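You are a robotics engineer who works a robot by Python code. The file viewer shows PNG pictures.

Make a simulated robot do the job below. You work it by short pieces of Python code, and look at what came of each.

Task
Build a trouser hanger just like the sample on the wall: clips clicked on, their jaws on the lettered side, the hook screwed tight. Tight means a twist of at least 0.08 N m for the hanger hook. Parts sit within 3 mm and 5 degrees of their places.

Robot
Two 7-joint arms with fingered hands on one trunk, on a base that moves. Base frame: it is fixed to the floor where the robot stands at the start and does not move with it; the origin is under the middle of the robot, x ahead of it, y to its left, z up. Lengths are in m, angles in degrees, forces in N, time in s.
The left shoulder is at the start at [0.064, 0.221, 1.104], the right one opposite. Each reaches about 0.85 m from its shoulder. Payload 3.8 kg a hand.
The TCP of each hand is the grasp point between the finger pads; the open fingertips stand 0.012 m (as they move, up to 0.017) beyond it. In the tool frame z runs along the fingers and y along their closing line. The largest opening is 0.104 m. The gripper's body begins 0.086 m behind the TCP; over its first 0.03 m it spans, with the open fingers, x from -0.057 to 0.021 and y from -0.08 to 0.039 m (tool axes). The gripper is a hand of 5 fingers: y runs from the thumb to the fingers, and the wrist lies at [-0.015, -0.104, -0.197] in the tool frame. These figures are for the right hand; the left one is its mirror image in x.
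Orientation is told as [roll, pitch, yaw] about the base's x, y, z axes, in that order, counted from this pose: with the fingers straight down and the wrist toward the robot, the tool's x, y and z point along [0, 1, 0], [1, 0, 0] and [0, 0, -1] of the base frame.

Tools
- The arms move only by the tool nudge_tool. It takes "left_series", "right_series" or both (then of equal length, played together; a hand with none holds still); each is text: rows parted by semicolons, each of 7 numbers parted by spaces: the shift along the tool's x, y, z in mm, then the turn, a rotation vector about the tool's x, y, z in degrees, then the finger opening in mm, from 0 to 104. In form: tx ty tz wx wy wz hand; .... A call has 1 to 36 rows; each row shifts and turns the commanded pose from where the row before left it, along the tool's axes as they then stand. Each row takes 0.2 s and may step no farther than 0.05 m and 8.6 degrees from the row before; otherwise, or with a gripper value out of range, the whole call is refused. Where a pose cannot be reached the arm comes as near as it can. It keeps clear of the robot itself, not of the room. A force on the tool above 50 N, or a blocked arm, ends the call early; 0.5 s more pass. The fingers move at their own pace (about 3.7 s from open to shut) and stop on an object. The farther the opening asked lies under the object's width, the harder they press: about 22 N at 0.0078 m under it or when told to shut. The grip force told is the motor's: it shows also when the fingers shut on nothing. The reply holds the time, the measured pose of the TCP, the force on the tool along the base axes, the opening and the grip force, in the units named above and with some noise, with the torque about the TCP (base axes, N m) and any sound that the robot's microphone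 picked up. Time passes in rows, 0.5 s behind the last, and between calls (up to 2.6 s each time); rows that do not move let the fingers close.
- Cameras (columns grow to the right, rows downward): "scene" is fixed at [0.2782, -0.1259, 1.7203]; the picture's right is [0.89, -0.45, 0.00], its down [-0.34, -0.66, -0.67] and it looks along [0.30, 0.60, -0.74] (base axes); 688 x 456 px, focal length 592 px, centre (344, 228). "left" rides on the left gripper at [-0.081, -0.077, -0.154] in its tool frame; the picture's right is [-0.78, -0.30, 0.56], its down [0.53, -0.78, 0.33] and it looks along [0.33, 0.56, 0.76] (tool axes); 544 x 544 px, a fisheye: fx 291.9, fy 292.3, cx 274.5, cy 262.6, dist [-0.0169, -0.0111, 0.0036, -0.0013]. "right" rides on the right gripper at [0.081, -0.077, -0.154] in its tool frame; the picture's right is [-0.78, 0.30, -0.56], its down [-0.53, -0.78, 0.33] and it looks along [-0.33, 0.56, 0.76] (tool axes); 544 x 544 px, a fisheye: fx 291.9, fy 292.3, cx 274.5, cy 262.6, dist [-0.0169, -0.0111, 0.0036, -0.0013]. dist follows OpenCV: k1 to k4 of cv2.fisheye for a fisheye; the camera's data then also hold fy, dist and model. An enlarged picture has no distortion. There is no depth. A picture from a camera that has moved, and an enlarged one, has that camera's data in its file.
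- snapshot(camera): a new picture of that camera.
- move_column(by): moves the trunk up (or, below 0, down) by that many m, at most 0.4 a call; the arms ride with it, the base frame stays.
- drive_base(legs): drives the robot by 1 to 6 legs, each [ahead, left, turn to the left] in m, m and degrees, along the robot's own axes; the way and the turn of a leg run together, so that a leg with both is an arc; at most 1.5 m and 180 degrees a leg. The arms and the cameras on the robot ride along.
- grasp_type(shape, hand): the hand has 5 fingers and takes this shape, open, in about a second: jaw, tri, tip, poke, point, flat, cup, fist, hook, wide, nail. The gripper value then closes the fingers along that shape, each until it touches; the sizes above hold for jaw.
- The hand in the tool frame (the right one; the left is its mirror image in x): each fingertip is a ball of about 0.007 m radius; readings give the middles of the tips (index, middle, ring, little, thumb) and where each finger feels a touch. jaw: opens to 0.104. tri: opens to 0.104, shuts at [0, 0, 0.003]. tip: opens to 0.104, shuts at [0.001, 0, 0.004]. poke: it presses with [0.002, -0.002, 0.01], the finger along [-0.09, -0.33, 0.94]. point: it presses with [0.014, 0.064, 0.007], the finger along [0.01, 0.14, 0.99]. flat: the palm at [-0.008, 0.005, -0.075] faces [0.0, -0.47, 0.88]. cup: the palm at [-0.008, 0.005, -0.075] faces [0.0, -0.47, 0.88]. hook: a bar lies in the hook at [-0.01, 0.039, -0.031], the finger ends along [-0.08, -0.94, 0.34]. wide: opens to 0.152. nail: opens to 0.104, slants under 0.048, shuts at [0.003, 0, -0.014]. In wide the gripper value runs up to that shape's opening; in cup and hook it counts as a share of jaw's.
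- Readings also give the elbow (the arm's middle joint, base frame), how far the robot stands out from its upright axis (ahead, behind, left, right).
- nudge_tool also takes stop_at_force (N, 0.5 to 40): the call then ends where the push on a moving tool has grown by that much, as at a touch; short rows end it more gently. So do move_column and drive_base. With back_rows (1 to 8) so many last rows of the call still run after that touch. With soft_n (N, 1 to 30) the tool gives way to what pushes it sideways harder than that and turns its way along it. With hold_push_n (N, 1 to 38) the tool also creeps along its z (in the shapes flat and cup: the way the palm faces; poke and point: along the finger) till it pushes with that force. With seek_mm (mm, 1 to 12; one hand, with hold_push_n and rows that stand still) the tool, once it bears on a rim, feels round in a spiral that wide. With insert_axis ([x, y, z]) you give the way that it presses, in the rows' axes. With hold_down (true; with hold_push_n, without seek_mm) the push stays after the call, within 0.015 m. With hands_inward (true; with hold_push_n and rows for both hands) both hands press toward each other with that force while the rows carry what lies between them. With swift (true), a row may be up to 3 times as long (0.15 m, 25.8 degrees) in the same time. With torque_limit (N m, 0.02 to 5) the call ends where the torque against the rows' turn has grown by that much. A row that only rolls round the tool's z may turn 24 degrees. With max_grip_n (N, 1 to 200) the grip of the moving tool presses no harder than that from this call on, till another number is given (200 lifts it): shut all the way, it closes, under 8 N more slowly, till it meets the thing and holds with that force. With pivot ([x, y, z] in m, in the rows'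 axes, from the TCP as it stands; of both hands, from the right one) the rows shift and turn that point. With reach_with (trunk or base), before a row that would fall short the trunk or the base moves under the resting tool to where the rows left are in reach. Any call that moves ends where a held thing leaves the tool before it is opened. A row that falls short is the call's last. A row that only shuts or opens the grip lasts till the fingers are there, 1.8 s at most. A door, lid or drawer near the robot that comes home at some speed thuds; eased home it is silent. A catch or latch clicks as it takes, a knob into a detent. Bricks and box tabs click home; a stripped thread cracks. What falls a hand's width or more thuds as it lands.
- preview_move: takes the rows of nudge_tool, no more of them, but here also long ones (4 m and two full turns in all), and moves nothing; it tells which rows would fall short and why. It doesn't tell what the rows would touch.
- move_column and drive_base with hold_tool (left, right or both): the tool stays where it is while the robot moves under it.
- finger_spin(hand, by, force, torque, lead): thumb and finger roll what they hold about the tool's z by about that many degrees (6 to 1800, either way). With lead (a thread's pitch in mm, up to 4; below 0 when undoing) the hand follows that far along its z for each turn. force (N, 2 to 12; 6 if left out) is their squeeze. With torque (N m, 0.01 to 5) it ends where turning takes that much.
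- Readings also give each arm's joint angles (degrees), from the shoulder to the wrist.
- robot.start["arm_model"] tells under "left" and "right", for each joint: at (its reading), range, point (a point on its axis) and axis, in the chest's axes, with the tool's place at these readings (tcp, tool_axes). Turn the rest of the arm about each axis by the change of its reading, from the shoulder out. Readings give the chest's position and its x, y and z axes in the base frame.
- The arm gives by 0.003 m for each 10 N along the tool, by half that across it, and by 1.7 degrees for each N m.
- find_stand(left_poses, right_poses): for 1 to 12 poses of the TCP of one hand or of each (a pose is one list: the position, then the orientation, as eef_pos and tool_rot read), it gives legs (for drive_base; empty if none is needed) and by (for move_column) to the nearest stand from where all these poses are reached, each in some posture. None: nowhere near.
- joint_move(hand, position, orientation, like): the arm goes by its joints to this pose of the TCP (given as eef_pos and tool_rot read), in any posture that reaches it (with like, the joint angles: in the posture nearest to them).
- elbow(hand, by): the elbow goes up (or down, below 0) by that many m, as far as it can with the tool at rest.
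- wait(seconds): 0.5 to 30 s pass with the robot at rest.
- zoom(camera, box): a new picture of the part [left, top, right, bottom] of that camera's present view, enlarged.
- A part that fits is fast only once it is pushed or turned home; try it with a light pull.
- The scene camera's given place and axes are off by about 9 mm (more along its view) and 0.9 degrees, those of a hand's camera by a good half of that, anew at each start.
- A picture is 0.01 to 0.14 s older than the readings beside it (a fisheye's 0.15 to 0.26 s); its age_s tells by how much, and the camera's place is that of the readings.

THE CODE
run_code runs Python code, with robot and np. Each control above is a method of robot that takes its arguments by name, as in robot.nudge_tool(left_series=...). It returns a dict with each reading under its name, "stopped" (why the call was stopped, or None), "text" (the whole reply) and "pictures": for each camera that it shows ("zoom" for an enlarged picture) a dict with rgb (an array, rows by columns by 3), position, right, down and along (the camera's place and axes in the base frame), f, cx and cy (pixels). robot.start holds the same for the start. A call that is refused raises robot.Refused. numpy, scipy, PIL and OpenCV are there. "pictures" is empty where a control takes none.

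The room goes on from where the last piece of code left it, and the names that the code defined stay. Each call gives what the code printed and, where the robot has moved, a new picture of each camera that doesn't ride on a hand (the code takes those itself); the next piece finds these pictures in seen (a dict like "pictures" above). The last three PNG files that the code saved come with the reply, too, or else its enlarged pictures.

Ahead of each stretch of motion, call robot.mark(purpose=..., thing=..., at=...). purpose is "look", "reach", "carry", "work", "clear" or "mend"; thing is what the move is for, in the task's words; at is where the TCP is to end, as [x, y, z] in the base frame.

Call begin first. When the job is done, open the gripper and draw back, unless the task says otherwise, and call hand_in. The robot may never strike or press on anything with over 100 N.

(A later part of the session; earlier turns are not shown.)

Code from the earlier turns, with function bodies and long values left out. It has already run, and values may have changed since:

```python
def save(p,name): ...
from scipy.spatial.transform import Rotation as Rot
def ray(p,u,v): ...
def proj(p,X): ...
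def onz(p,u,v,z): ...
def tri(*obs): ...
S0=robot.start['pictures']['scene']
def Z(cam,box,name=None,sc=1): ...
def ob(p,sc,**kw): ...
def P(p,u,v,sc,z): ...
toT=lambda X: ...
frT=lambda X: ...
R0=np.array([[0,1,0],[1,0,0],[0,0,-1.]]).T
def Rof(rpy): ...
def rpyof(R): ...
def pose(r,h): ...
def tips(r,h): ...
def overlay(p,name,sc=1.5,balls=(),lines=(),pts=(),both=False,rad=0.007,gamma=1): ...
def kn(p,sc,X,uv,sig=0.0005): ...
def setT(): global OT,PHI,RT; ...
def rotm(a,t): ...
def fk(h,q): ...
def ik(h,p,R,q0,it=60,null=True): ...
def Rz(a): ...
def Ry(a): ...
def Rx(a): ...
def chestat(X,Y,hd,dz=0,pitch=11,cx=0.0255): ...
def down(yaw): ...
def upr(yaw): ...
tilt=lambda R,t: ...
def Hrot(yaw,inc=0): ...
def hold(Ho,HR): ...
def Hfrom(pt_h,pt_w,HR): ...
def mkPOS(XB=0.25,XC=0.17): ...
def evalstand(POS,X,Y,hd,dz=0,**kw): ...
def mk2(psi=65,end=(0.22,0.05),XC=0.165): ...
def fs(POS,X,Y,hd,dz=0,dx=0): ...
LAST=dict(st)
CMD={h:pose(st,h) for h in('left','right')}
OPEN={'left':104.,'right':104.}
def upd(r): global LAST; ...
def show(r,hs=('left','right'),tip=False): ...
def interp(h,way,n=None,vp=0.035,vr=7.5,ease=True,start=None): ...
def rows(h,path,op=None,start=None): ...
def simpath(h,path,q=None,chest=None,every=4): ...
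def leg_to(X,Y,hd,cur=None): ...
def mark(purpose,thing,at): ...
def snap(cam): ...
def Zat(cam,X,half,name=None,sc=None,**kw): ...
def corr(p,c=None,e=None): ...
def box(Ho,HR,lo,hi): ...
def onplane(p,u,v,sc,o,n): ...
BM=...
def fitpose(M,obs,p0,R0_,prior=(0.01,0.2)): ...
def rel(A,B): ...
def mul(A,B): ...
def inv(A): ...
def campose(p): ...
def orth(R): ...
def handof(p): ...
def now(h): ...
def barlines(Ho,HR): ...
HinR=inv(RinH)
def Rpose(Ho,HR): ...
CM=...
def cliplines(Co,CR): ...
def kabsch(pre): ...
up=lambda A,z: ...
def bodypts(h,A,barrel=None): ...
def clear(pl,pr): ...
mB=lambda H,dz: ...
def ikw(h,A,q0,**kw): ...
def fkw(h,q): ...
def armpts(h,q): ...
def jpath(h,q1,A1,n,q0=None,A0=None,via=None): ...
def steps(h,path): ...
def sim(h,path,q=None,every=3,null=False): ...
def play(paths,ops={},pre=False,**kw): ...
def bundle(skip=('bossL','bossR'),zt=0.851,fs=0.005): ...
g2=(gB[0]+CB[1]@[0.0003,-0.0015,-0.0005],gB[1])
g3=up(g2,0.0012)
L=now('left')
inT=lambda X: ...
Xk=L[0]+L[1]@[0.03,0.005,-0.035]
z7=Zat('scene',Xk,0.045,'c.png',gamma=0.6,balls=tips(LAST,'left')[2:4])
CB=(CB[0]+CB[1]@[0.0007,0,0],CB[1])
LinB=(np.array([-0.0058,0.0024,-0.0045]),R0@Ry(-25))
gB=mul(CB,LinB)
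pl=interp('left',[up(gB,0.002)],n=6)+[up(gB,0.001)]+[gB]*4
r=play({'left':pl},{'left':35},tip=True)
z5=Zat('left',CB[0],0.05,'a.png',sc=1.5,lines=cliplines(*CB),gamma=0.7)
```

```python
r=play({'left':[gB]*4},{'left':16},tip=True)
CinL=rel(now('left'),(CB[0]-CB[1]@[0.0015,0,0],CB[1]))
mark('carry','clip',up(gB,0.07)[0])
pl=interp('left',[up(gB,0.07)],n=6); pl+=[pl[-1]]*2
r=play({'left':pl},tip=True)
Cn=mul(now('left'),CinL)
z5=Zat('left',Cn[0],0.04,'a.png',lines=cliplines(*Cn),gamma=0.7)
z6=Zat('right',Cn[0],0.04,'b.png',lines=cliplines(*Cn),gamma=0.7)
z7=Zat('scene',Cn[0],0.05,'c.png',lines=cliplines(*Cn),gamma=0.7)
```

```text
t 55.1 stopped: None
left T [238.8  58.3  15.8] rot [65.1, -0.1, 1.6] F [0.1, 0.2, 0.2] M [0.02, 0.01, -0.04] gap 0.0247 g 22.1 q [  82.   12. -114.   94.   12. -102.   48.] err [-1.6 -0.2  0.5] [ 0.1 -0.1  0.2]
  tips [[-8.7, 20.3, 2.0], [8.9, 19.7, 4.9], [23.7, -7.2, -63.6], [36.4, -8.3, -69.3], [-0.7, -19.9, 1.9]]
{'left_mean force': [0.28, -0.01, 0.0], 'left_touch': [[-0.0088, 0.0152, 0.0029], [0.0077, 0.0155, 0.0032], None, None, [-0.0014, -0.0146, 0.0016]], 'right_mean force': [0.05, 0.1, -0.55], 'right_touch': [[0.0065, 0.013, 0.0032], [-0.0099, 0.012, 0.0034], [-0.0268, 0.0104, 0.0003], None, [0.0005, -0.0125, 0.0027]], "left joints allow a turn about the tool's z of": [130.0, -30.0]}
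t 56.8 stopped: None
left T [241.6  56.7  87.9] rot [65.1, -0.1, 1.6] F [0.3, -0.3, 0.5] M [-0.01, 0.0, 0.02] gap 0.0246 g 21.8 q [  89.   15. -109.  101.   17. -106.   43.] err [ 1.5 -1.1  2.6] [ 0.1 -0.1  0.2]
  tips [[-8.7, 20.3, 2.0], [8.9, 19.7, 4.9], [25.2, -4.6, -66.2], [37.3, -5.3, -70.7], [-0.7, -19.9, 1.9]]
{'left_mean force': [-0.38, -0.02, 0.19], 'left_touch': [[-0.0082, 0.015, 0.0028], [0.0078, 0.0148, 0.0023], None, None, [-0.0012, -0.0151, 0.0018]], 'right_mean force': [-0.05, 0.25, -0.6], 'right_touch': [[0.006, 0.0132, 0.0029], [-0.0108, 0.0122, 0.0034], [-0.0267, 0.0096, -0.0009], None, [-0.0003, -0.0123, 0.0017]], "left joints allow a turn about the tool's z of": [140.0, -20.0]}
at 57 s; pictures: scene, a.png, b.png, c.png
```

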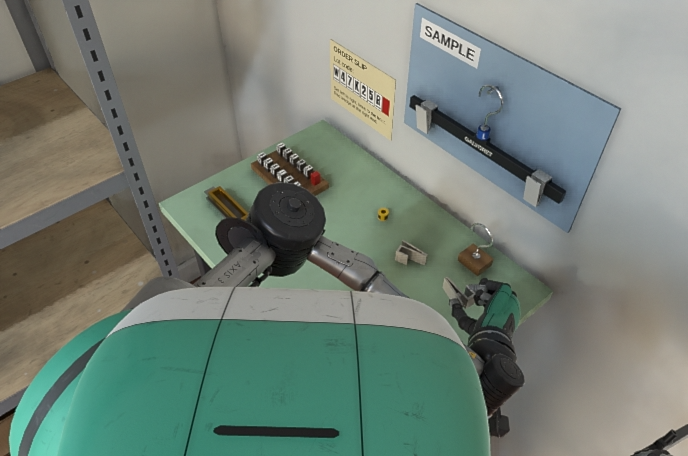

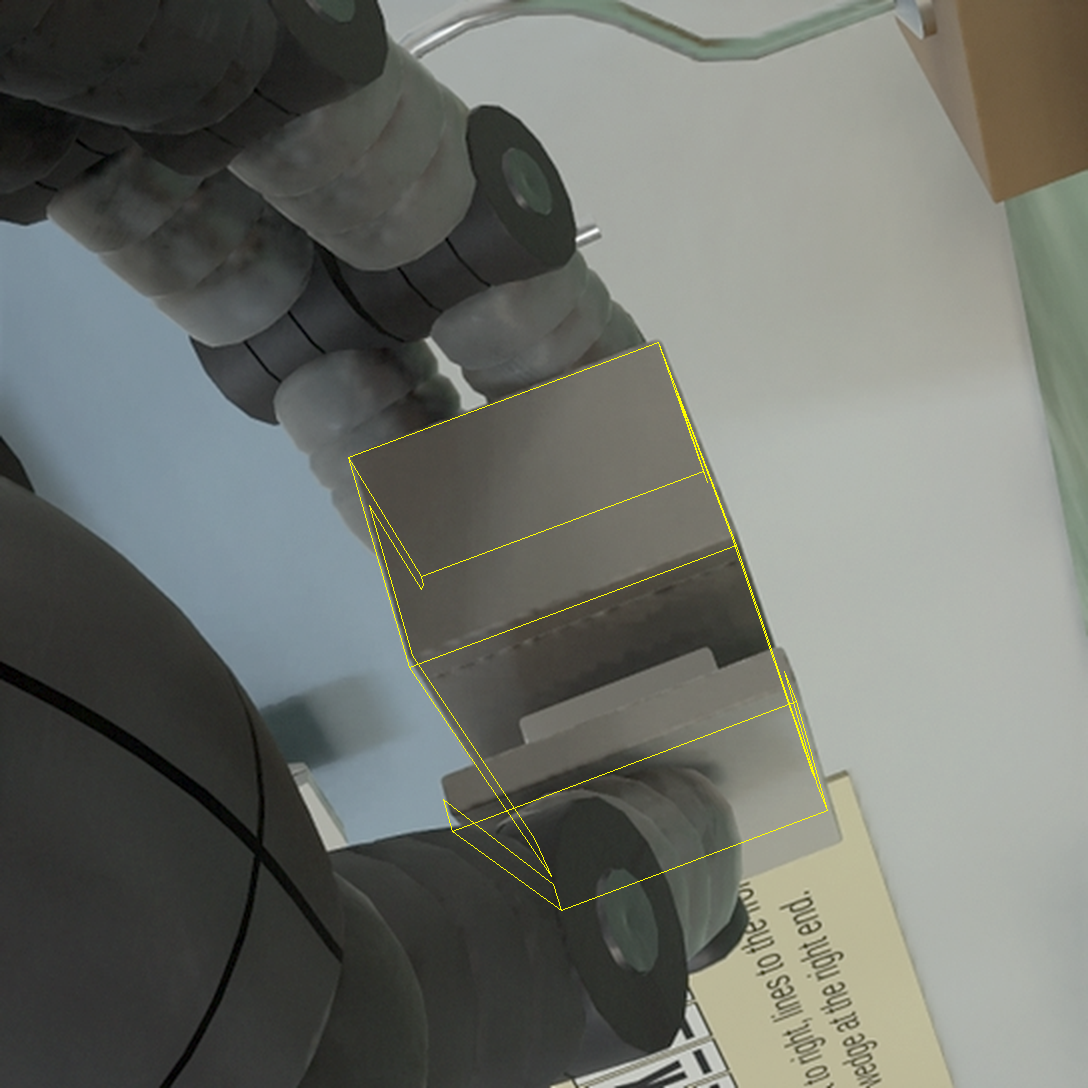

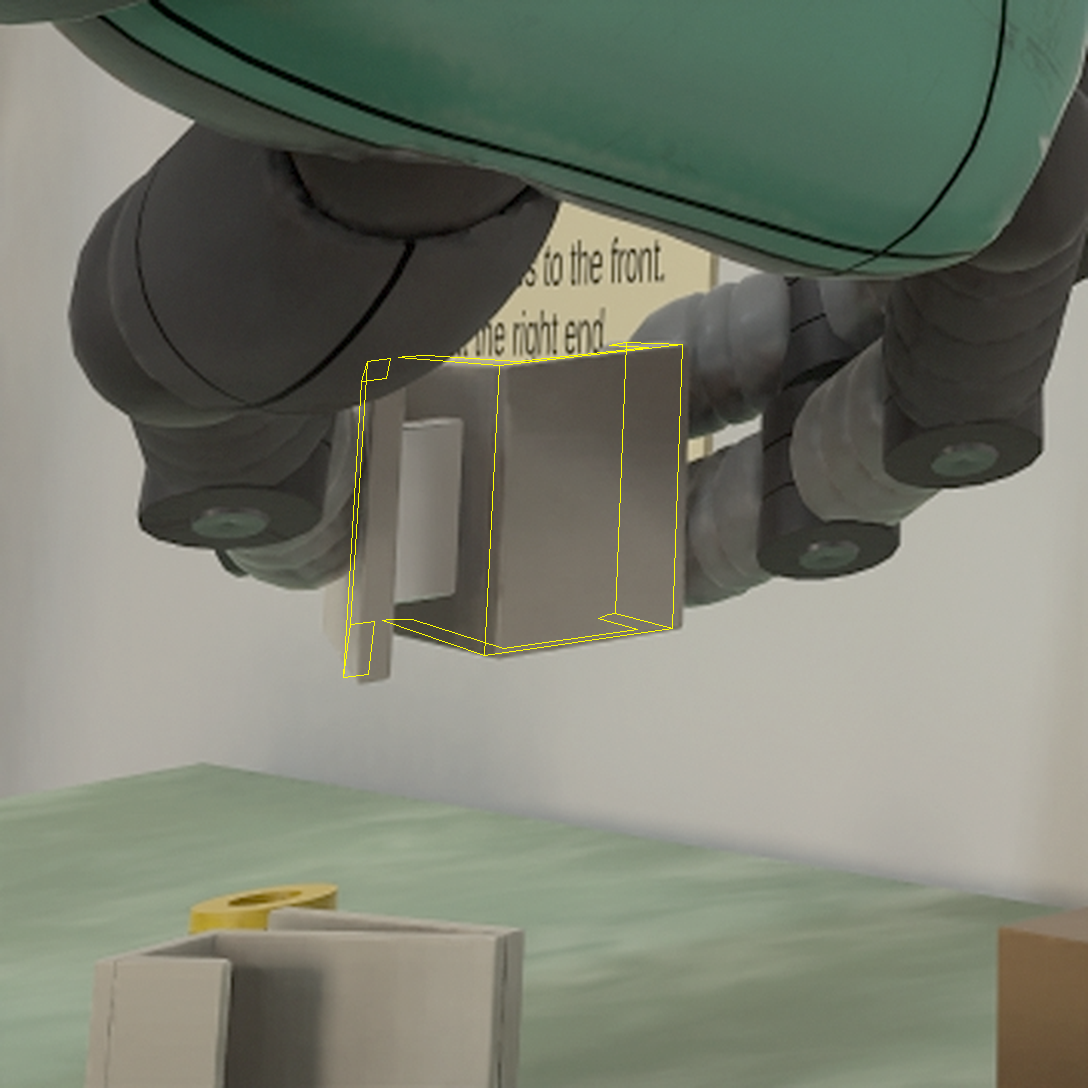

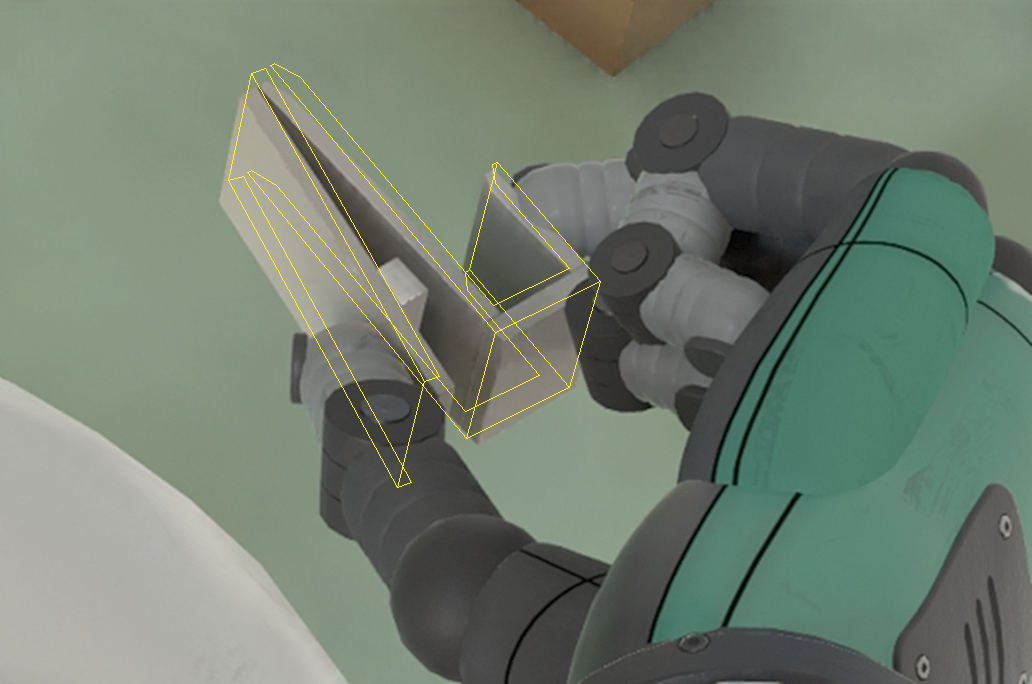

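```python
CM.update(levi=(-20.7,12.9,6.2),levib=(-20.7,-12.9,6.2))
Cn=fitpose(CM,[(z5,2,dict(ub=(348,457),ubb=(661,338),levi=(440,778),levib=(784,646),jawb=(841,841))),(z6,2,dict(ubb=(682,628),ufb=(497,658),levb=(359,683),ub=(692,343),jawb=(322,622))),(z7,1.5,dict(jaw=(242,96),jawb=(220,202),ufb=(478,444)))],*Cn)
CinL=rel(now('left'),Cn); LinC=inv(CinL); print(LinC[0]*1000,np.degrees(Rot.from_matrix(LinC[1]@LinB[1].T).as_rotvec()))
seat=lambda H,s,d=(0,0,0): mul(H,(np.array([0,s*0.1253,0.012])+d,np.eye(3)))
HB=Hrot(82,44); HoB=Hfrom([0,-0.17,-0.012],frT([0.20,0.05,0.012]),HB); RB=Rpose(HoB,HB)
LB=mul(seat((HoB,HB),-1,(-0.012,0,0.06)),LinC)
L0=CMD['left']; pl=interp('left',[LB],n=24); e_=np.linspace(0,1,25)[1:]; pl=[(a[0]+[0,0,0.03*4*e*(1-e)],a[1]) for a,e in zip(pl,e_)]
midR=Rpose(Hfrom([0,-0.17,-0.012],frT([0.24,-0.09,0.025]),Hrot(81,42)),Hrot(81,42))
pr=[CMD['right']]*8+interp('right',[midR,RB],n=22); pr+=[pr[-1]]*2
print(steps('left',pl),steps('right',pr)); clear(pl,pr); play({'left':pl,'right':pr},pre=True)
sim('left',pl); sim('right',pr,every=6)
def armclear(pl,pr,null=False):
    n=max(len(pl),len(pr)); pl=list(pl)+[pl[-1]]*(n-len(pl)); pr=list(pr)+[pr[-1]]*(n-len(pr)); q=np.array(LAST['left_joint angles'],float); o=[]
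    for a,b in zip(pl,pr):
        q=ikw('left',a,q,it=12 if null else 6,null=null)[0]; o.append(min(np.linalg.norm(x-y)-r1-r2 for x,r1 in armpts('left',q) for y,r2 in bodypts('right',b,HinR)))
    print('forearm',np.round(np.array(o)*1000).astype(int))
armclear(pl,pr)
```

```text
resid mm [-0.2 -0.5 -0.4 -0.4 -0.2 -0.1 -0.2 -0.1 -0.5 -0.1 -0.2 -0.  -0.1  0.1
 -0.1  0.1 -0.5  0.2 -0.1  0.6 -0.3 -0.3 -0.3 -0.4  0.   0.3]
[-5.7186  3.1617 -5.6216] [-0.3997 -4.4698 -0.5692]
(np.float64(0.004902827423945267), np.float64(4.8616813453708625)) (np.float64(0.020318275125271852), np.float64(1.0638566438801182))
hands [45 41 35 28 23 20 20 23 27 31 36 39 35 34 39 47 57 69 77 73 66 58 52 41
 29 23 24 29 33 35 35 35]
L-table [100 105 111 117 123 128 133 138 142 146 150 152 155 146 135 126 116 108
 101  94  89  86  84  84  84  84  84  84  84  84  84  84]
R-table [ 58  58  58  58  58  58  58  58  60  66  75  87  99 111 123 134 145 140
 122 104  86  69  52  37  25  20  18  16  14  14  14  14]
32 rows: every row is in reach
left fingertips at the last pose, as now bent (base frame): [[0.7, 0.275, 0.95], [0.683, 0.273, 0.954], [0.692, 0.246, 1.024], [0.682, 0.245, 1.033], [0.695, 0.235, 0.951]]
right fingertips at the last pose, as now bent (base frame): [[0.507, 0.252, 1.064], [0.52, 0.254, 1.054], [0.531, 0.254, 1.042], [0.545, 0.243, 1.031], [0.491, 0.25, 1.035]]
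0 [  89.   15. -109.  101.   17. -106.   43.] e 0.000 m 9 elbow [0.  0.2 0.3]
3 [  88.   13. -104.   98.   19. -111.   47.] e 0.000 m 4 elbow [0.01 0.19 0.29]
6 [  87.   10. -100.   91.   24. -115.   56.] e 0.017 m 0 elbow [0.01 0.17 0.29]
9 [  93.    6. -103.   85.   38. -115.   71.] e 0.030 m 0 elbow [0.02 0.15 0.32]
12 [ 100.    2. -109.   79.   56. -115.   86.] e 0.017 m 0 elbow [0.02 0.14 0.35]
15 [ 104.    0. -111.   74.   68. -115.   99.] e 0.008 m 0 elbow [0.02 0.13 0.37]
18 [ 104.    1. -111.   71.   77. -115.  110.] e 0.003 m 0 elbow [0.02 0.13 0.37]
21 [ 103.    3. -108.   70.   81. -115.  120.] e 0.000 m 0 elbow [0.02 0.14 0.37]
23 [ 102.    3. -108.   69.   82. -114.  123.] e 0.000 m 1 elbow [0.02 0.14 0.36]
0 [ 38.  79. -82. 105.  48.  80.  43.] e 0.000 m 35 elbow [-0.07 -0.6   0.27]
6 [ 38.  79. -82. 105.  48.  80.  43.] e 0.000 m 35 elbow [-0.07 -0.6   0.27]
12 [ 38.  80. -82. 118.  52.  72.  36.] e 0.000 m 26 elbow [-0.07 -0.61  0.28]
18 [ 36.  70. -83. 132.  62.  58.  17.] e 0.000 m 12 elbow [-0.05 -0.58  0.23]
24 [ 33.  47. -82. 129.  73.  49.  -3.] e 0.000 m 15 elbow [-0.03 -0.51  0.15]
30 [ 32.  33. -82. 121.  76.  46. -10.] e 0.000 m 23 elbow [-0.03 -0.45  0.11]
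31 [ 32.  33. -82. 121.  76.  46. -10.] e 0.000 m 23 elbow [-0.03 -0.45  0.11]
forearm [78 75 71 66 63 61 61 63 64 63 60 58 55 52 50 52 56 62 69 78 86 93 99 96
 89 77 67 62 59 58 58 58]
at 57 s; pictures: scene
```

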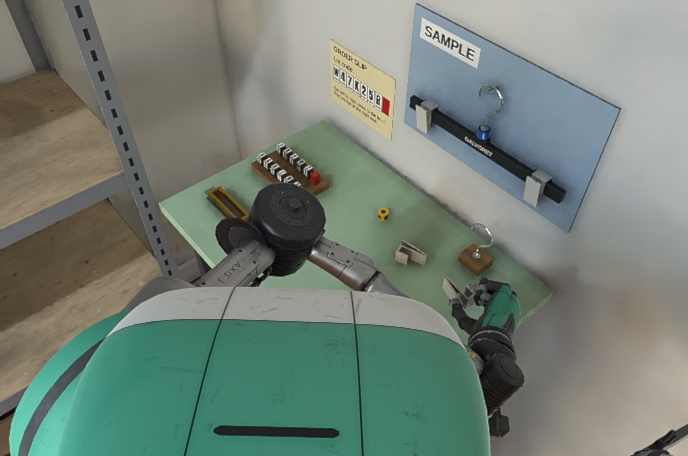

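```python
HB=Hrot(80,44); HoB=Hfrom([0,-0.17,-0.012],frT([0.19,0.06,0.012]),HB); RB=Rpose(HoB,HB)
LB=mul(seat((HoB,HB),-1,(0,0,0.07)),LinC)
pl=interp('left',[(frT([0.215,0.075,0.10]),down(12)@Ry(18)),LB],n=22)
midR=Rpose(Hfrom([0,-0.17,-0.012],frT([0.215,-0.13,0.015]),Hrot(80,42)),Hrot(80,42))
midR2=Rpose(Hfrom([0,-0.17,-0.012],frT([0.19,-0.03,0.015]),HB),HB)
pr=[CMD['right']]*7+interp('right',[midR,midR2,RB],n=22); pr+=[pr[-1]]*2
print(steps('left',pl),steps('right',pr)); clear(pl,pr); armclear(pl,pr); pv=play({'left':pl,'right':pr},pre=True)
sim('left',pl); sim('left',pl,null=True,every=7); sim('right',pr,every=6)
```

```text
(np.float64(0.005565262023705967), np.float64(6.324760893745822)) (np.float64(0.022541068721674343), np.float64(1.2619957046471666))
hands [ 47  51  59  74  91 106 112 119 127 134 127 121 118 112 108 101 102 109
 115 102  91  84  71  58  48  42  41  42  43  43  43]
L-table [ 96 100 105 113 120 127 132 137 141 144 145 146 147 148 149 150 138 122
 108  98  92  90  90  90  90  90  90  90  90  90  90]
R-table [ 58  58  58  58  58  58  58  61  70  85 104 122 139 155 170 161 143 125
 106  87  67  47  29  18  16  15  14  14  14  14  14]
forearm [ 80  83  90 101 115 130 146 161 172 180 162 146 133 123 114 108 104 106
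 111 117 121 124 118 103  89  76  68  64  62  62  62]
31 rows: every row is in reach
left fingertips at the last pose, as now bent (base frame): [[0.694, 0.294, 0.957], [0.678, 0.293, 0.961], [0.685, 0.265, 1.032], [0.675, 0.265, 1.04], [0.688, 0.254, 0.958]]
right fingertips at the last pose, as now bent (base frame): [[0.494, 0.265, 1.065], [0.508, 0.267, 1.054], [0.519, 0.267, 1.042], [0.532, 0.256, 1.032], [0.478, 0.264, 1.035]]
0 [  88.   16. -109.  101.   17. -105.   43.] e 0.000 m 10 elbow [0.  0.2 0.3]
3 [  87.   21. -102.  105.   22. -105.   49.] e 0.000 m 10 elbow [-0.01  0.23  0.29]
6 [  84.   28.  -92.  109.   29. -102.   57.] e 0.000 m 13 elbow [-0.03  0.26  0.29]
9 [ 80.  35. -82. 111.  37. -98.  65.] e 0.000 m 17 elbow [-0.05  0.29  0.28]
12 [  80.   27.  -81.  103.   38. -111.   78.] e 0.000 m 4 elbow [-0.03  0.25  0.27]
15 [  84.   20.  -85.   93.   45. -115.   94.] e 0.025 m 0 elbow [-0.01  0.22  0.29]
18 [  96.   12.  -98.   80.   66. -115.  114.] e 0.021 m 0 elbow [0.01 0.19 0.34]
21 [ 101.    8. -105.   74.   77. -115.  120.] e 0.005 m 0 elbow [0.02 0.17 0.36]
0 [  87.   16. -107.  101.   15. -106.   42.] e 0.000 m 9 elbow [0.   0.21 0.29]
7 [ 90.  30. -96. 110.  37. -98.  64.] e 0.000 m 17 elbow [-0.03  0.27  0.31]
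14 [ 105.   20. -108.   96.   65. -101.  101.] e 0.000 m 14 elbow [-0.01  0.22  0.38]
21 [ 110.    4. -119.   74.   91. -107.  121.] e 0.000 m 8 elbow [0.02 0.15 0.4 ]
0 [ 38.  79. -82. 105.  48.  80.  43.] e 0.000 m 35 elbow [-0.07 -0.6   0.27]
6 [ 38.  79. -82. 105.  48.  80.  43.] e 0.000 m 35 elbow [-0.07 -0.6   0.27]
12 [ 35.  82. -85. 124.  52.  72.  30.] e 0.000 m 20 elbow [-0.08 -0.61  0.28]
18 [ 31.  67. -86. 136.  63.  59.   8.] e 0.000 m 8 elbow [-0.06 -0.58  0.22]
24 [ 30.  39. -84. 127.  75.  49. -12.] e 0.000 m 17 elbow [-0.04 -0.47  0.12]
30 [ 30.  29. -83. 120.  78.  47. -16.] e 0.000 m 24 elbow [-0.03 -0.43  0.1 ]
at 57 s; pictures: scene
```

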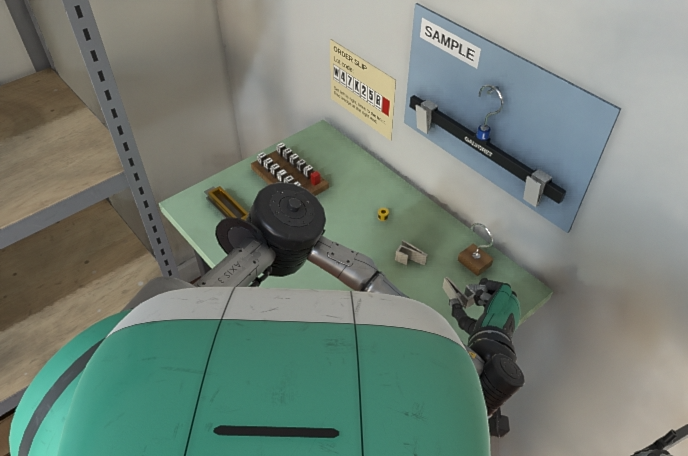

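```python
HoB=Hfrom([0,-0.17,-0.012],frT([0.19,0.06,0.02]),HB); RB=Rpose(HoB,HB); LB=mul(seat((HoB,HB),-1,(0,0,0.072)),LinC)
pl=interp('left',[(frT([0.215,0.075,0.10]),down(12)@Ry(18)),LB],n=22)
pr=[CMD['right']]*7+interp('right',[up(midR,0.008),up(midR2,0.008),RB],n=22); pr+=[pr[-1]]*2
mark('carry','clip',LB[0])
r=play({'left':pl,'right':pr})
def look(s=-1,half=0.05,cams=('left','right','scene'),g=0.6,at=None):
    Cn=mul(now('left'),CinL); Hh=mul(now('right'),HinR); X=(Cn[0]+2*seat(Hh,s)[0])/3 if at is None else at
    return [Zat(c,X,half,n,lines=cliplines(*Cn)+barlines(*Hh),gamma=g) for c,n in zip(cams,('a.png','b.png','c.png'))]
z5,z6,z7=look(half=0.07)
```

```text
t 63.2 stopped: None
left T [216.2  48.3 119.9] rot [19.0, -2.6, 89.2] F [0.4, 0.9, -0.1] M [-0.01, -0.01, 0.0] gap 0.0242 g 22.1 q [ 103.    8. -106.   74.   80. -116.  120.] err [-0.4 -1.3  1.7] [-0.2  0.3 -0.3]
right T [ 18.8  84.2 202.9] rot [95.7, -51.4, 1.2] F [0.5, -0.4, 0.1] M [0.02, 0.04, 0.0] gap 0.0202 g 22.1 q [ 33.  29. -84. 121.  81.  48. -18.] err [0.7 0.4 0.1] [0.1 0.1 0.3]
{'left_mean force': [-0.06, 0.26, -0.07], 'left_touch': [[-0.0078, 0.0149, 0.0033], [0.0082, 0.0152, 0.0029], None, None, [-0.0012, -0.0149, 0.0015]], 'right_mean force': [0.4, 0.2, -0.63], 'right_touch': [[0.0062, 0.0127, 0.0028], [-0.0112, 0.0121, 0.0035], [-0.0268, 0.0102, 0.0002], None, [-0.0002, -0.0127, 0.0016]], "left joints allow a turn about the tool's z of": [200.0, -40.0], "right joints allow a turn about the tool's z of": [60.0, -250.0]}
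at 63 s; pictures: scene, a.png, b.png, c.png
```

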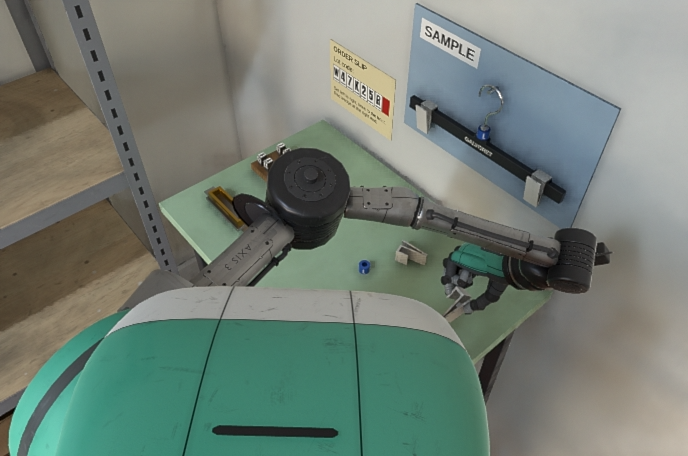

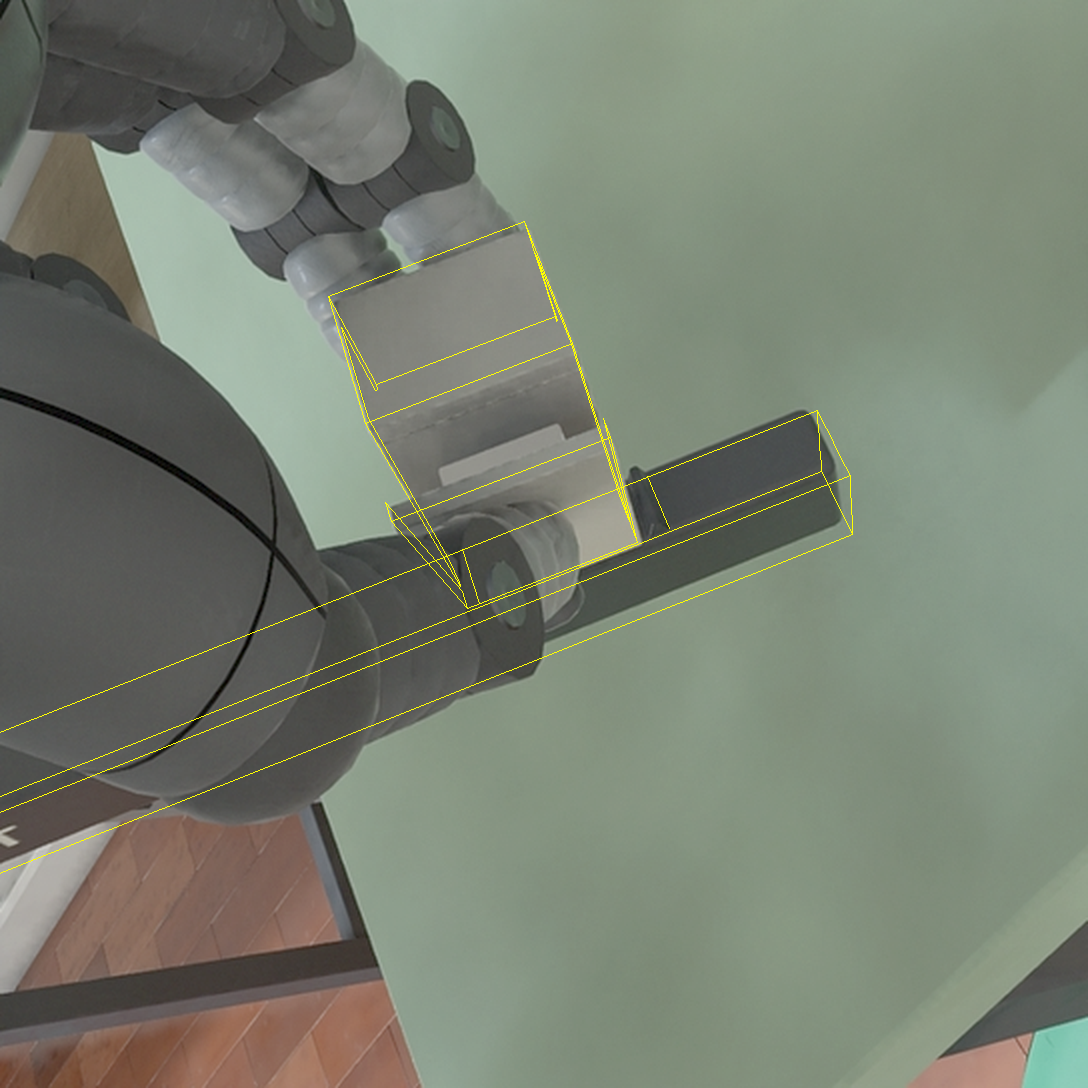

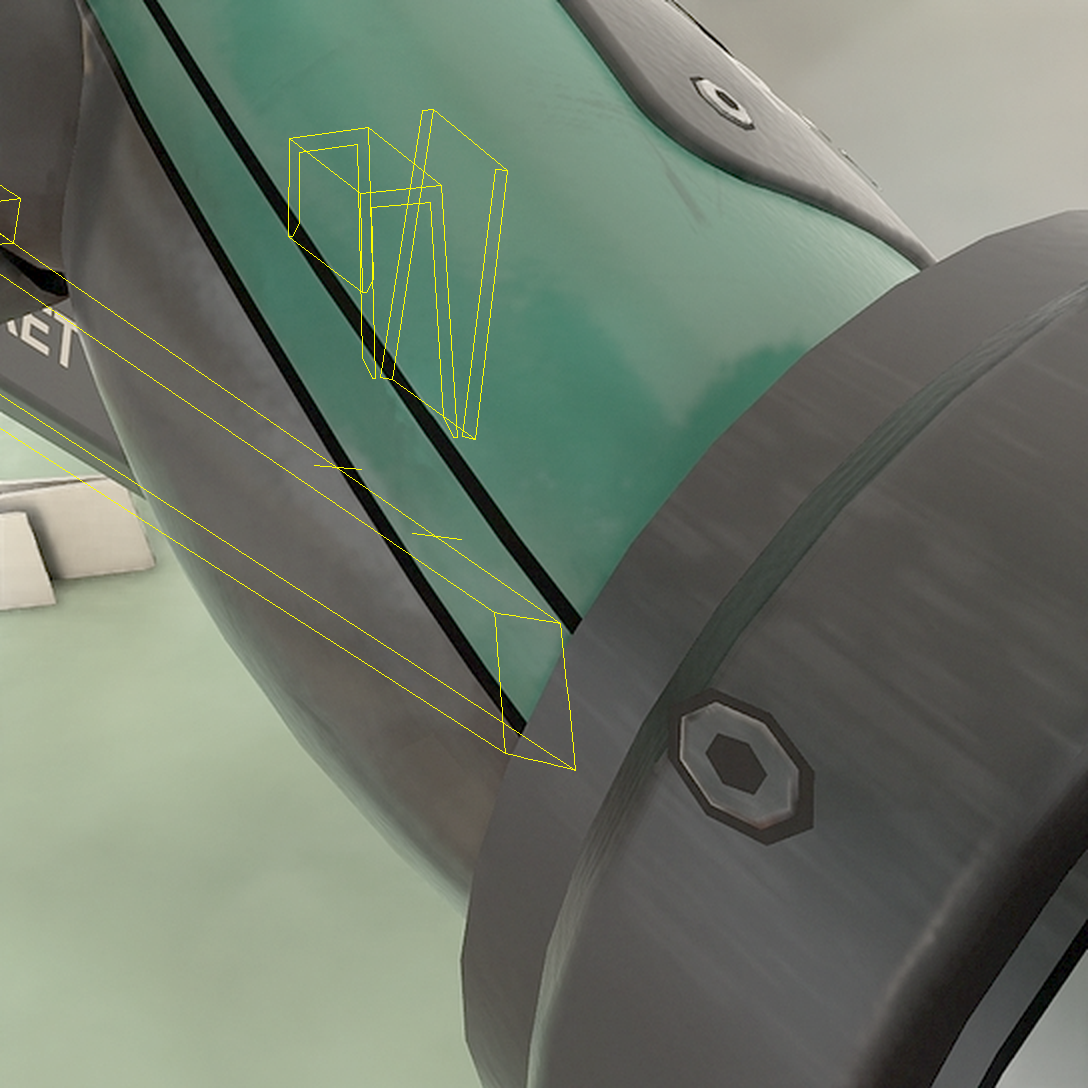

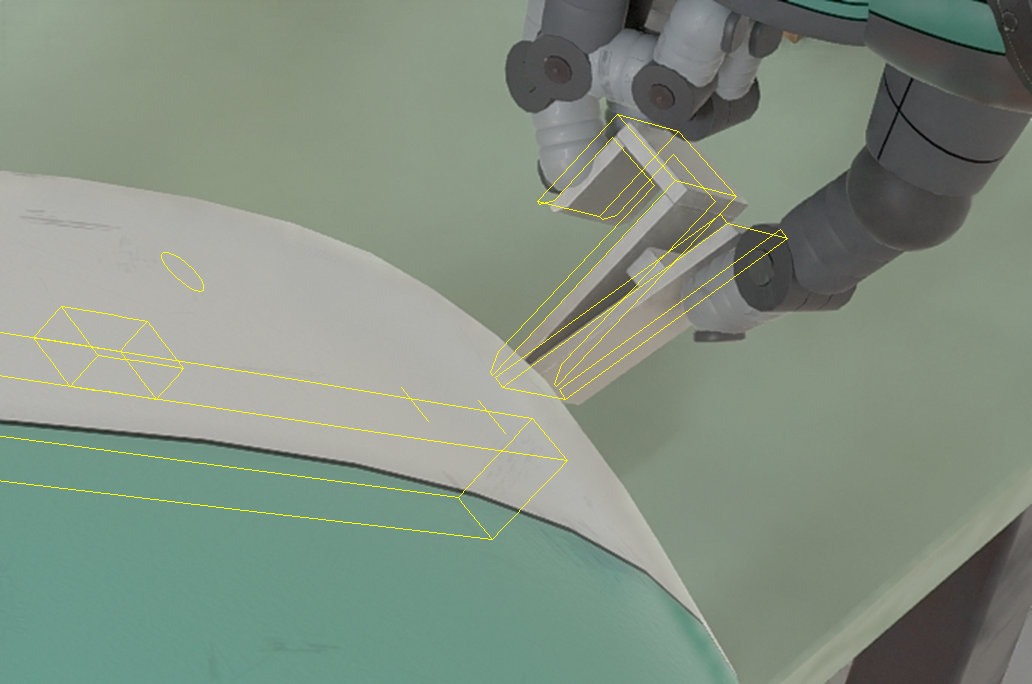

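```python
Hh=mul(now('right'),HinR)
z1=Zat('right',Hh[0]+Hh[1]@[0,0.11,0],0.07,'a.png',lines=barlines(*Hh),gamma=0.6)
z2=Zat('right',Hh[0]+Hh[1]@[0,-0.01,0],0.04,'b.png',lines=barlines(*Hh),gamma=0.6)
z3=Zat('left',Hh[0]+Hh[1]@[0,0.02,0],0.07,'c.png',lines=barlines(*Hh),gamma=0.6)
```

```text
at 63 s; pictures: a.png, b.png, c.png
```

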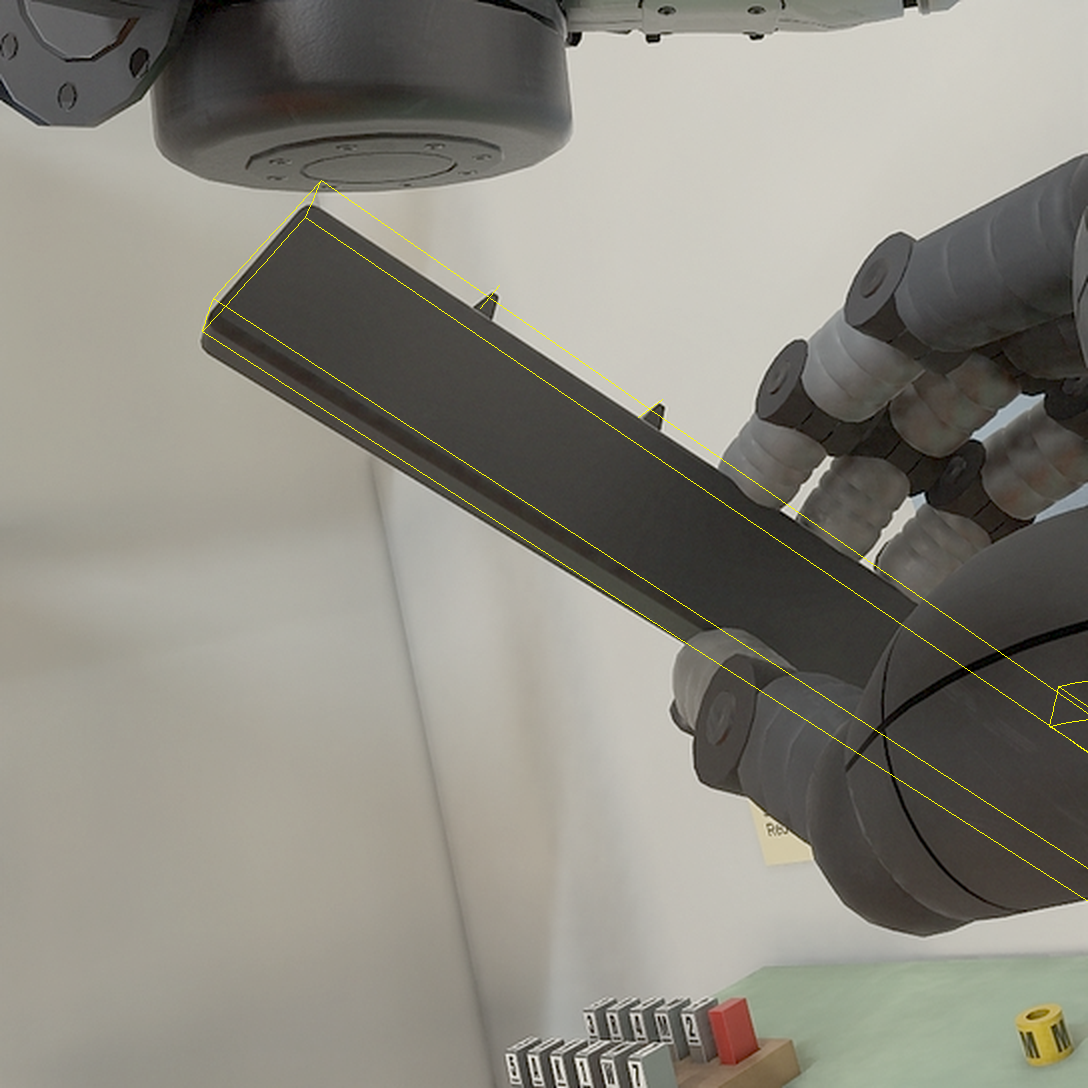

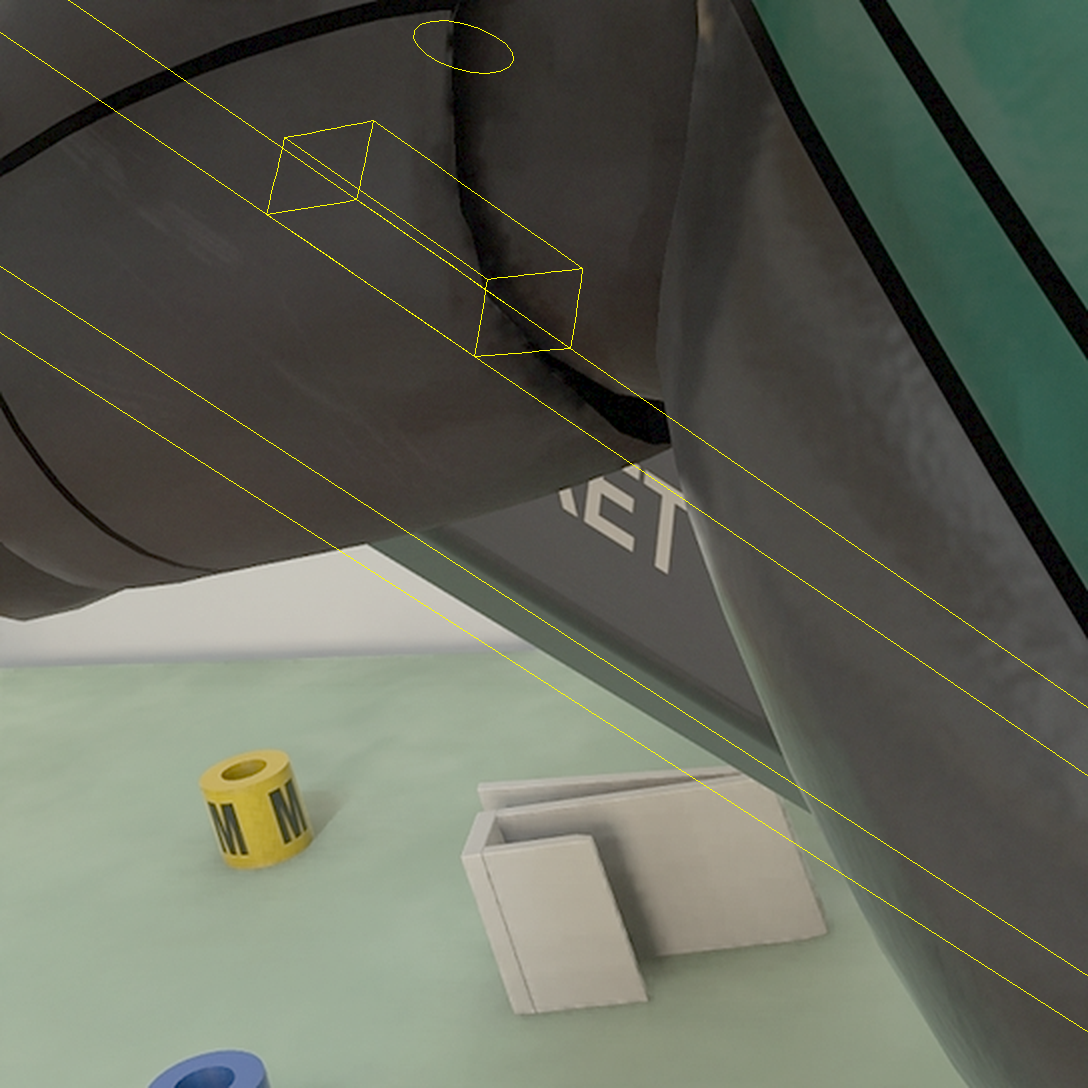

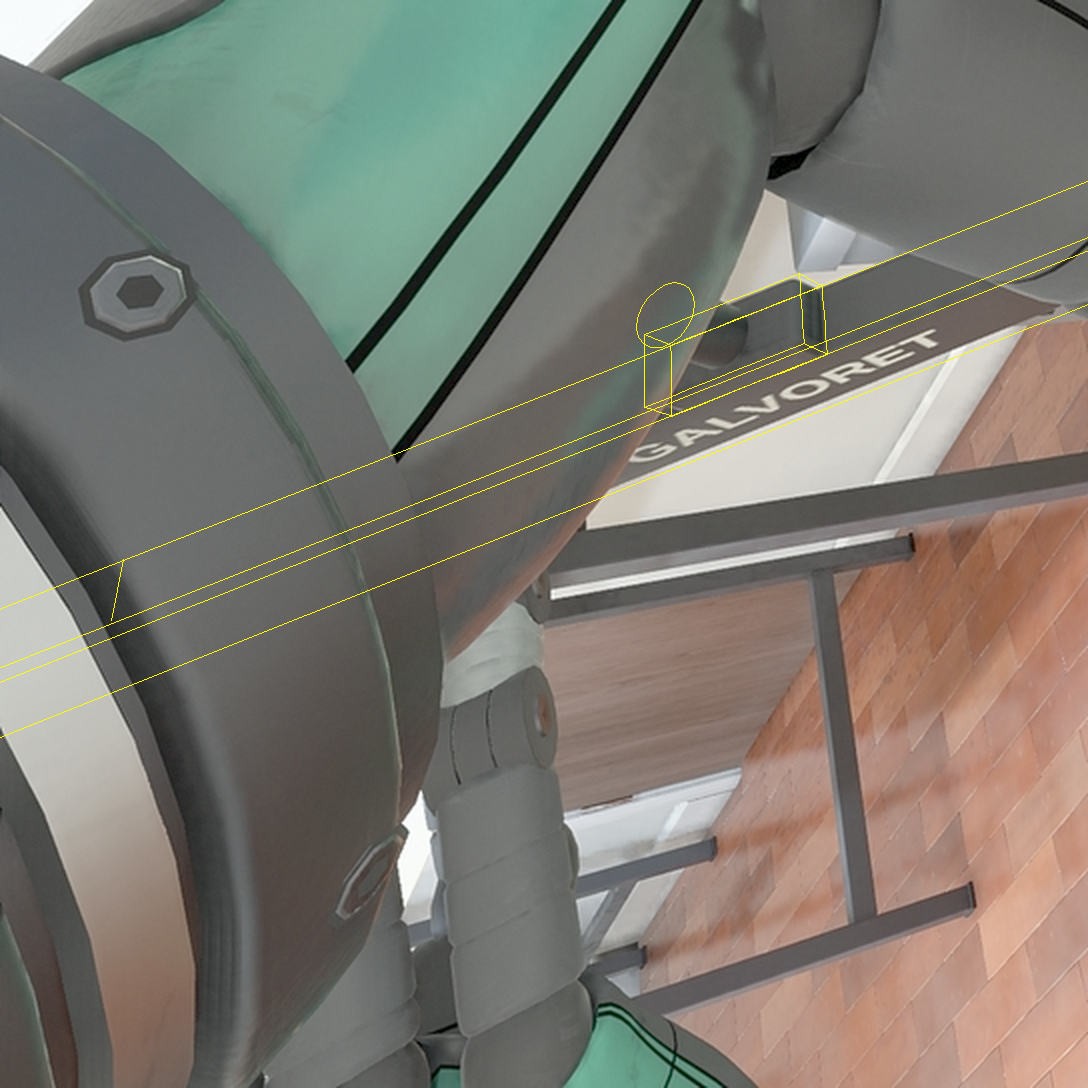

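```python
BM.update(ribR1k=(4.6,-140.8,15.5),ribR2k=(4.6,-109.8,15.5),ribL1k=(4.6,140.8,15.5),ribL2k=(4.6,109.8,15.5),barRtk=(5.3,-169.5,11.5),barLtk=(5.3,169.5,11.5)); BM['Tfoot']=(-5.8,-27.0,-4.1)
Hh=fitpose(BM,[(z1,2,dict(ribL1=(496,293),ribL2=(661,404),barLt=(309,203),barLbb=(200,345))),(z2,2,dict(Tfoot=(669,574))),(z3,2,dict(Tfoot=(936,348))),(z5,2,dict(ribR1k=(634,467),barRtk=(808,408),barRb=(841,522)))],*Hh,prior=(0.01,0.06))
def dpose(A,B): d=rel(A,B); return np.round(d[0]*1000,1),np.round(np.degrees(Rot.from_matrix(d[1]).as_rotvec()),1)
print(dpose(mul(now('right'),HinR),Hh)); HinR=rel(now('right'),Hh); RinH=inv(HinR)
print('end',toT(Hh[0]+Hh[1]@[0,-0.17,-0.012]))
r=upd(robot.elbow(hand='left',by=0.04)); show(r,('left',))
HB=Hrot(78,44); HoB=Hfrom([0,-0.17,-0.012],frT([0.225,0.05,0.0]),HB); RB=Rpose(HoB,HB)
for dz in (0.06,0.03,0): print(ikw('left',mul(seat((HoB,HB),-1,(0,0,dz)),LinC),r['left_joint angles'],null=False))
print([proj(corr(S0),HoB+HB@np.array(v)/1000) for v in [(0,-140,15),(0,-110,15),(0,-170,12)]])
```

```text
resid mm [-0.5 -0.2 -0.   0.  -0.1 -0.4 -0.2 -0.1 -0.8 -0.2  0.2  0.7  1.  -0.3
  0.2 -0.4  0.5 -0.4]
(array([-1.6, -0. ,  0.7]), array([-1.6,  1.2,  0.6]))
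end [0.1954 0.0601 0.0248]
t 64.2 stopped: None
left T [216.3  47.9 119. ] rot [18.9, -2.9, 89.3] F [0.2, -0.5, -0.3] M [-0.02, 0.01, 0.0] gap 0.0242 g 21.7 q [ 112.    4. -118.   74.   92. -107.  121.] err [-0.2 -1.7  0.8] [ 0.1  0.2 -0.2]
{'left_touch': [[-0.0083, 0.0152, 0.0032], [0.0079, 0.0152, 0.0029], None, None, [-0.0003, -0.0155, 0.0017]], 'right_touch': [[0.0063, 0.0132, 0.0032], [-0.0109, 0.0117, 0.0028], [-0.0263, 0.0102, -0.0002], None, [0.0003, -0.0124, 0.0021]]}
(array([ 106.7794,   -1.8508, -120.4148,   63.5495,   89.3324, -104.0014,
        115.832 ]), np.float64(2.7835164698375205e-16), np.float64(10.99860182684516))
(array([ 106.273 ,    0.9688, -121.2514,   70.4488,   89.0495, -102.5665,
        120.72  ]), np.float64(1.5170726890986493e-16), np.float64(12.433532369548175))
(array([ 105.4744,    3.261 , -122.3169,   76.3023,   88.4668, -101.071 ,
        125.1721]), np.float64(2.419317418341703e-16), np.float64(13.9290351158931))
[array([455.8082, 324.3997]), array([446.6094, 322.5977]), array([463.3843, 327.3336])]
at 64 s; pictures: scene
```

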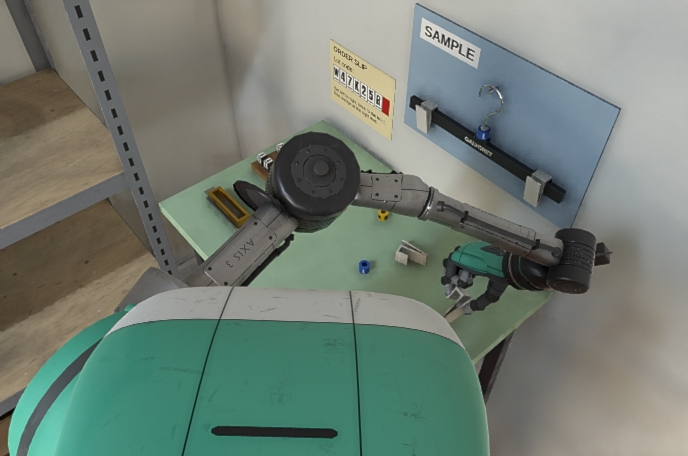

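```python
for h in CMD: CMD[h]=now(h)
HoB=Hfrom([0,-0.17,-0.012],frT([0.24,0.05,-0.002]),HB); RB=Rpose(HoB,HB); LB=mul(seat((HoB,HB),-1,(-0.002,0,0.062)),LinC)
pl=interp('left',[LB],n=9); pr=interp('right',[up(RB,0.008),RB],n=9,vp=0.01); pl+=[LB]*2; clear(pl,pr); armclear(pl,pr)
mark('carry','clip',LB[0])
r=play({'left':pl,'right':pr})
z5,z7=look(half=0.05,cams=('left','scene'))
Hh=mul(now('right'),HinR); z2=Zat('right',Hh[0]+Hh[1]@[0,0.06,0],0.115,'c.png',lines=barlines(*Hh),gamma=0.6)
```

```text
hands [37 31 27 24 23 24 27 32 35 35 35]
L-table [88 83 78 73 68 62 57 52 50 50 50]
R-table [26 25 23 20 17 13  9  3  0  0  0]
forearm [88 80 74 69 64 61 58 58 60 60 60]
t 66.7 stopped: None
left T [260.6  38.1  86.4] rot [18.6, -3.0, 87.8] F [0.5, 0.1, 0.2] M [-0.02, 0.02, 0.0] gap 0.0227 g 19.0 q [ 102.   -3. -115.   56.   82. -107.  112.] err [ 1.2  0.4 -2.6] [ 0.2 -0.1  0.2]
right T [ 68.6  80.8 181.9] rot [95.7, -50.1, -2.4] F [0.2, -0.1, -0.5] M [-0.03, 0.06, 0.0] gap 0.0202 g 21.6 q [ 34.  29. -81. 115.  80.  50. -11.] err [-1.5 -1.8 -0. ] [-0.3 -0.3 -0.1]
{'left_mean force': [-0.1, 0.05, -0.36], 'left_touch': [[-0.009, 0.0147, 0.0032], [0.0086, 0.0143, 0.0038], None, None, [0.0003, -0.0162, 0.0018]], 'right_mean force': [-0.06, -0.16, -0.3], 'right_touch': [[0.0062, 0.0126, 0.003], [-0.0106, 0.0112, 0.002], [-0.0265, 0.0101, -0.0004], None, [-0.0007, -0.0116, 0.0017]], "left joints allow a turn about the tool's z of": [170.0, -20.0], "right joints allow a turn about the tool's z of": [90.0, -330.0]}
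at 67 s; pictures: scene, a.png, b.png, c.png
```

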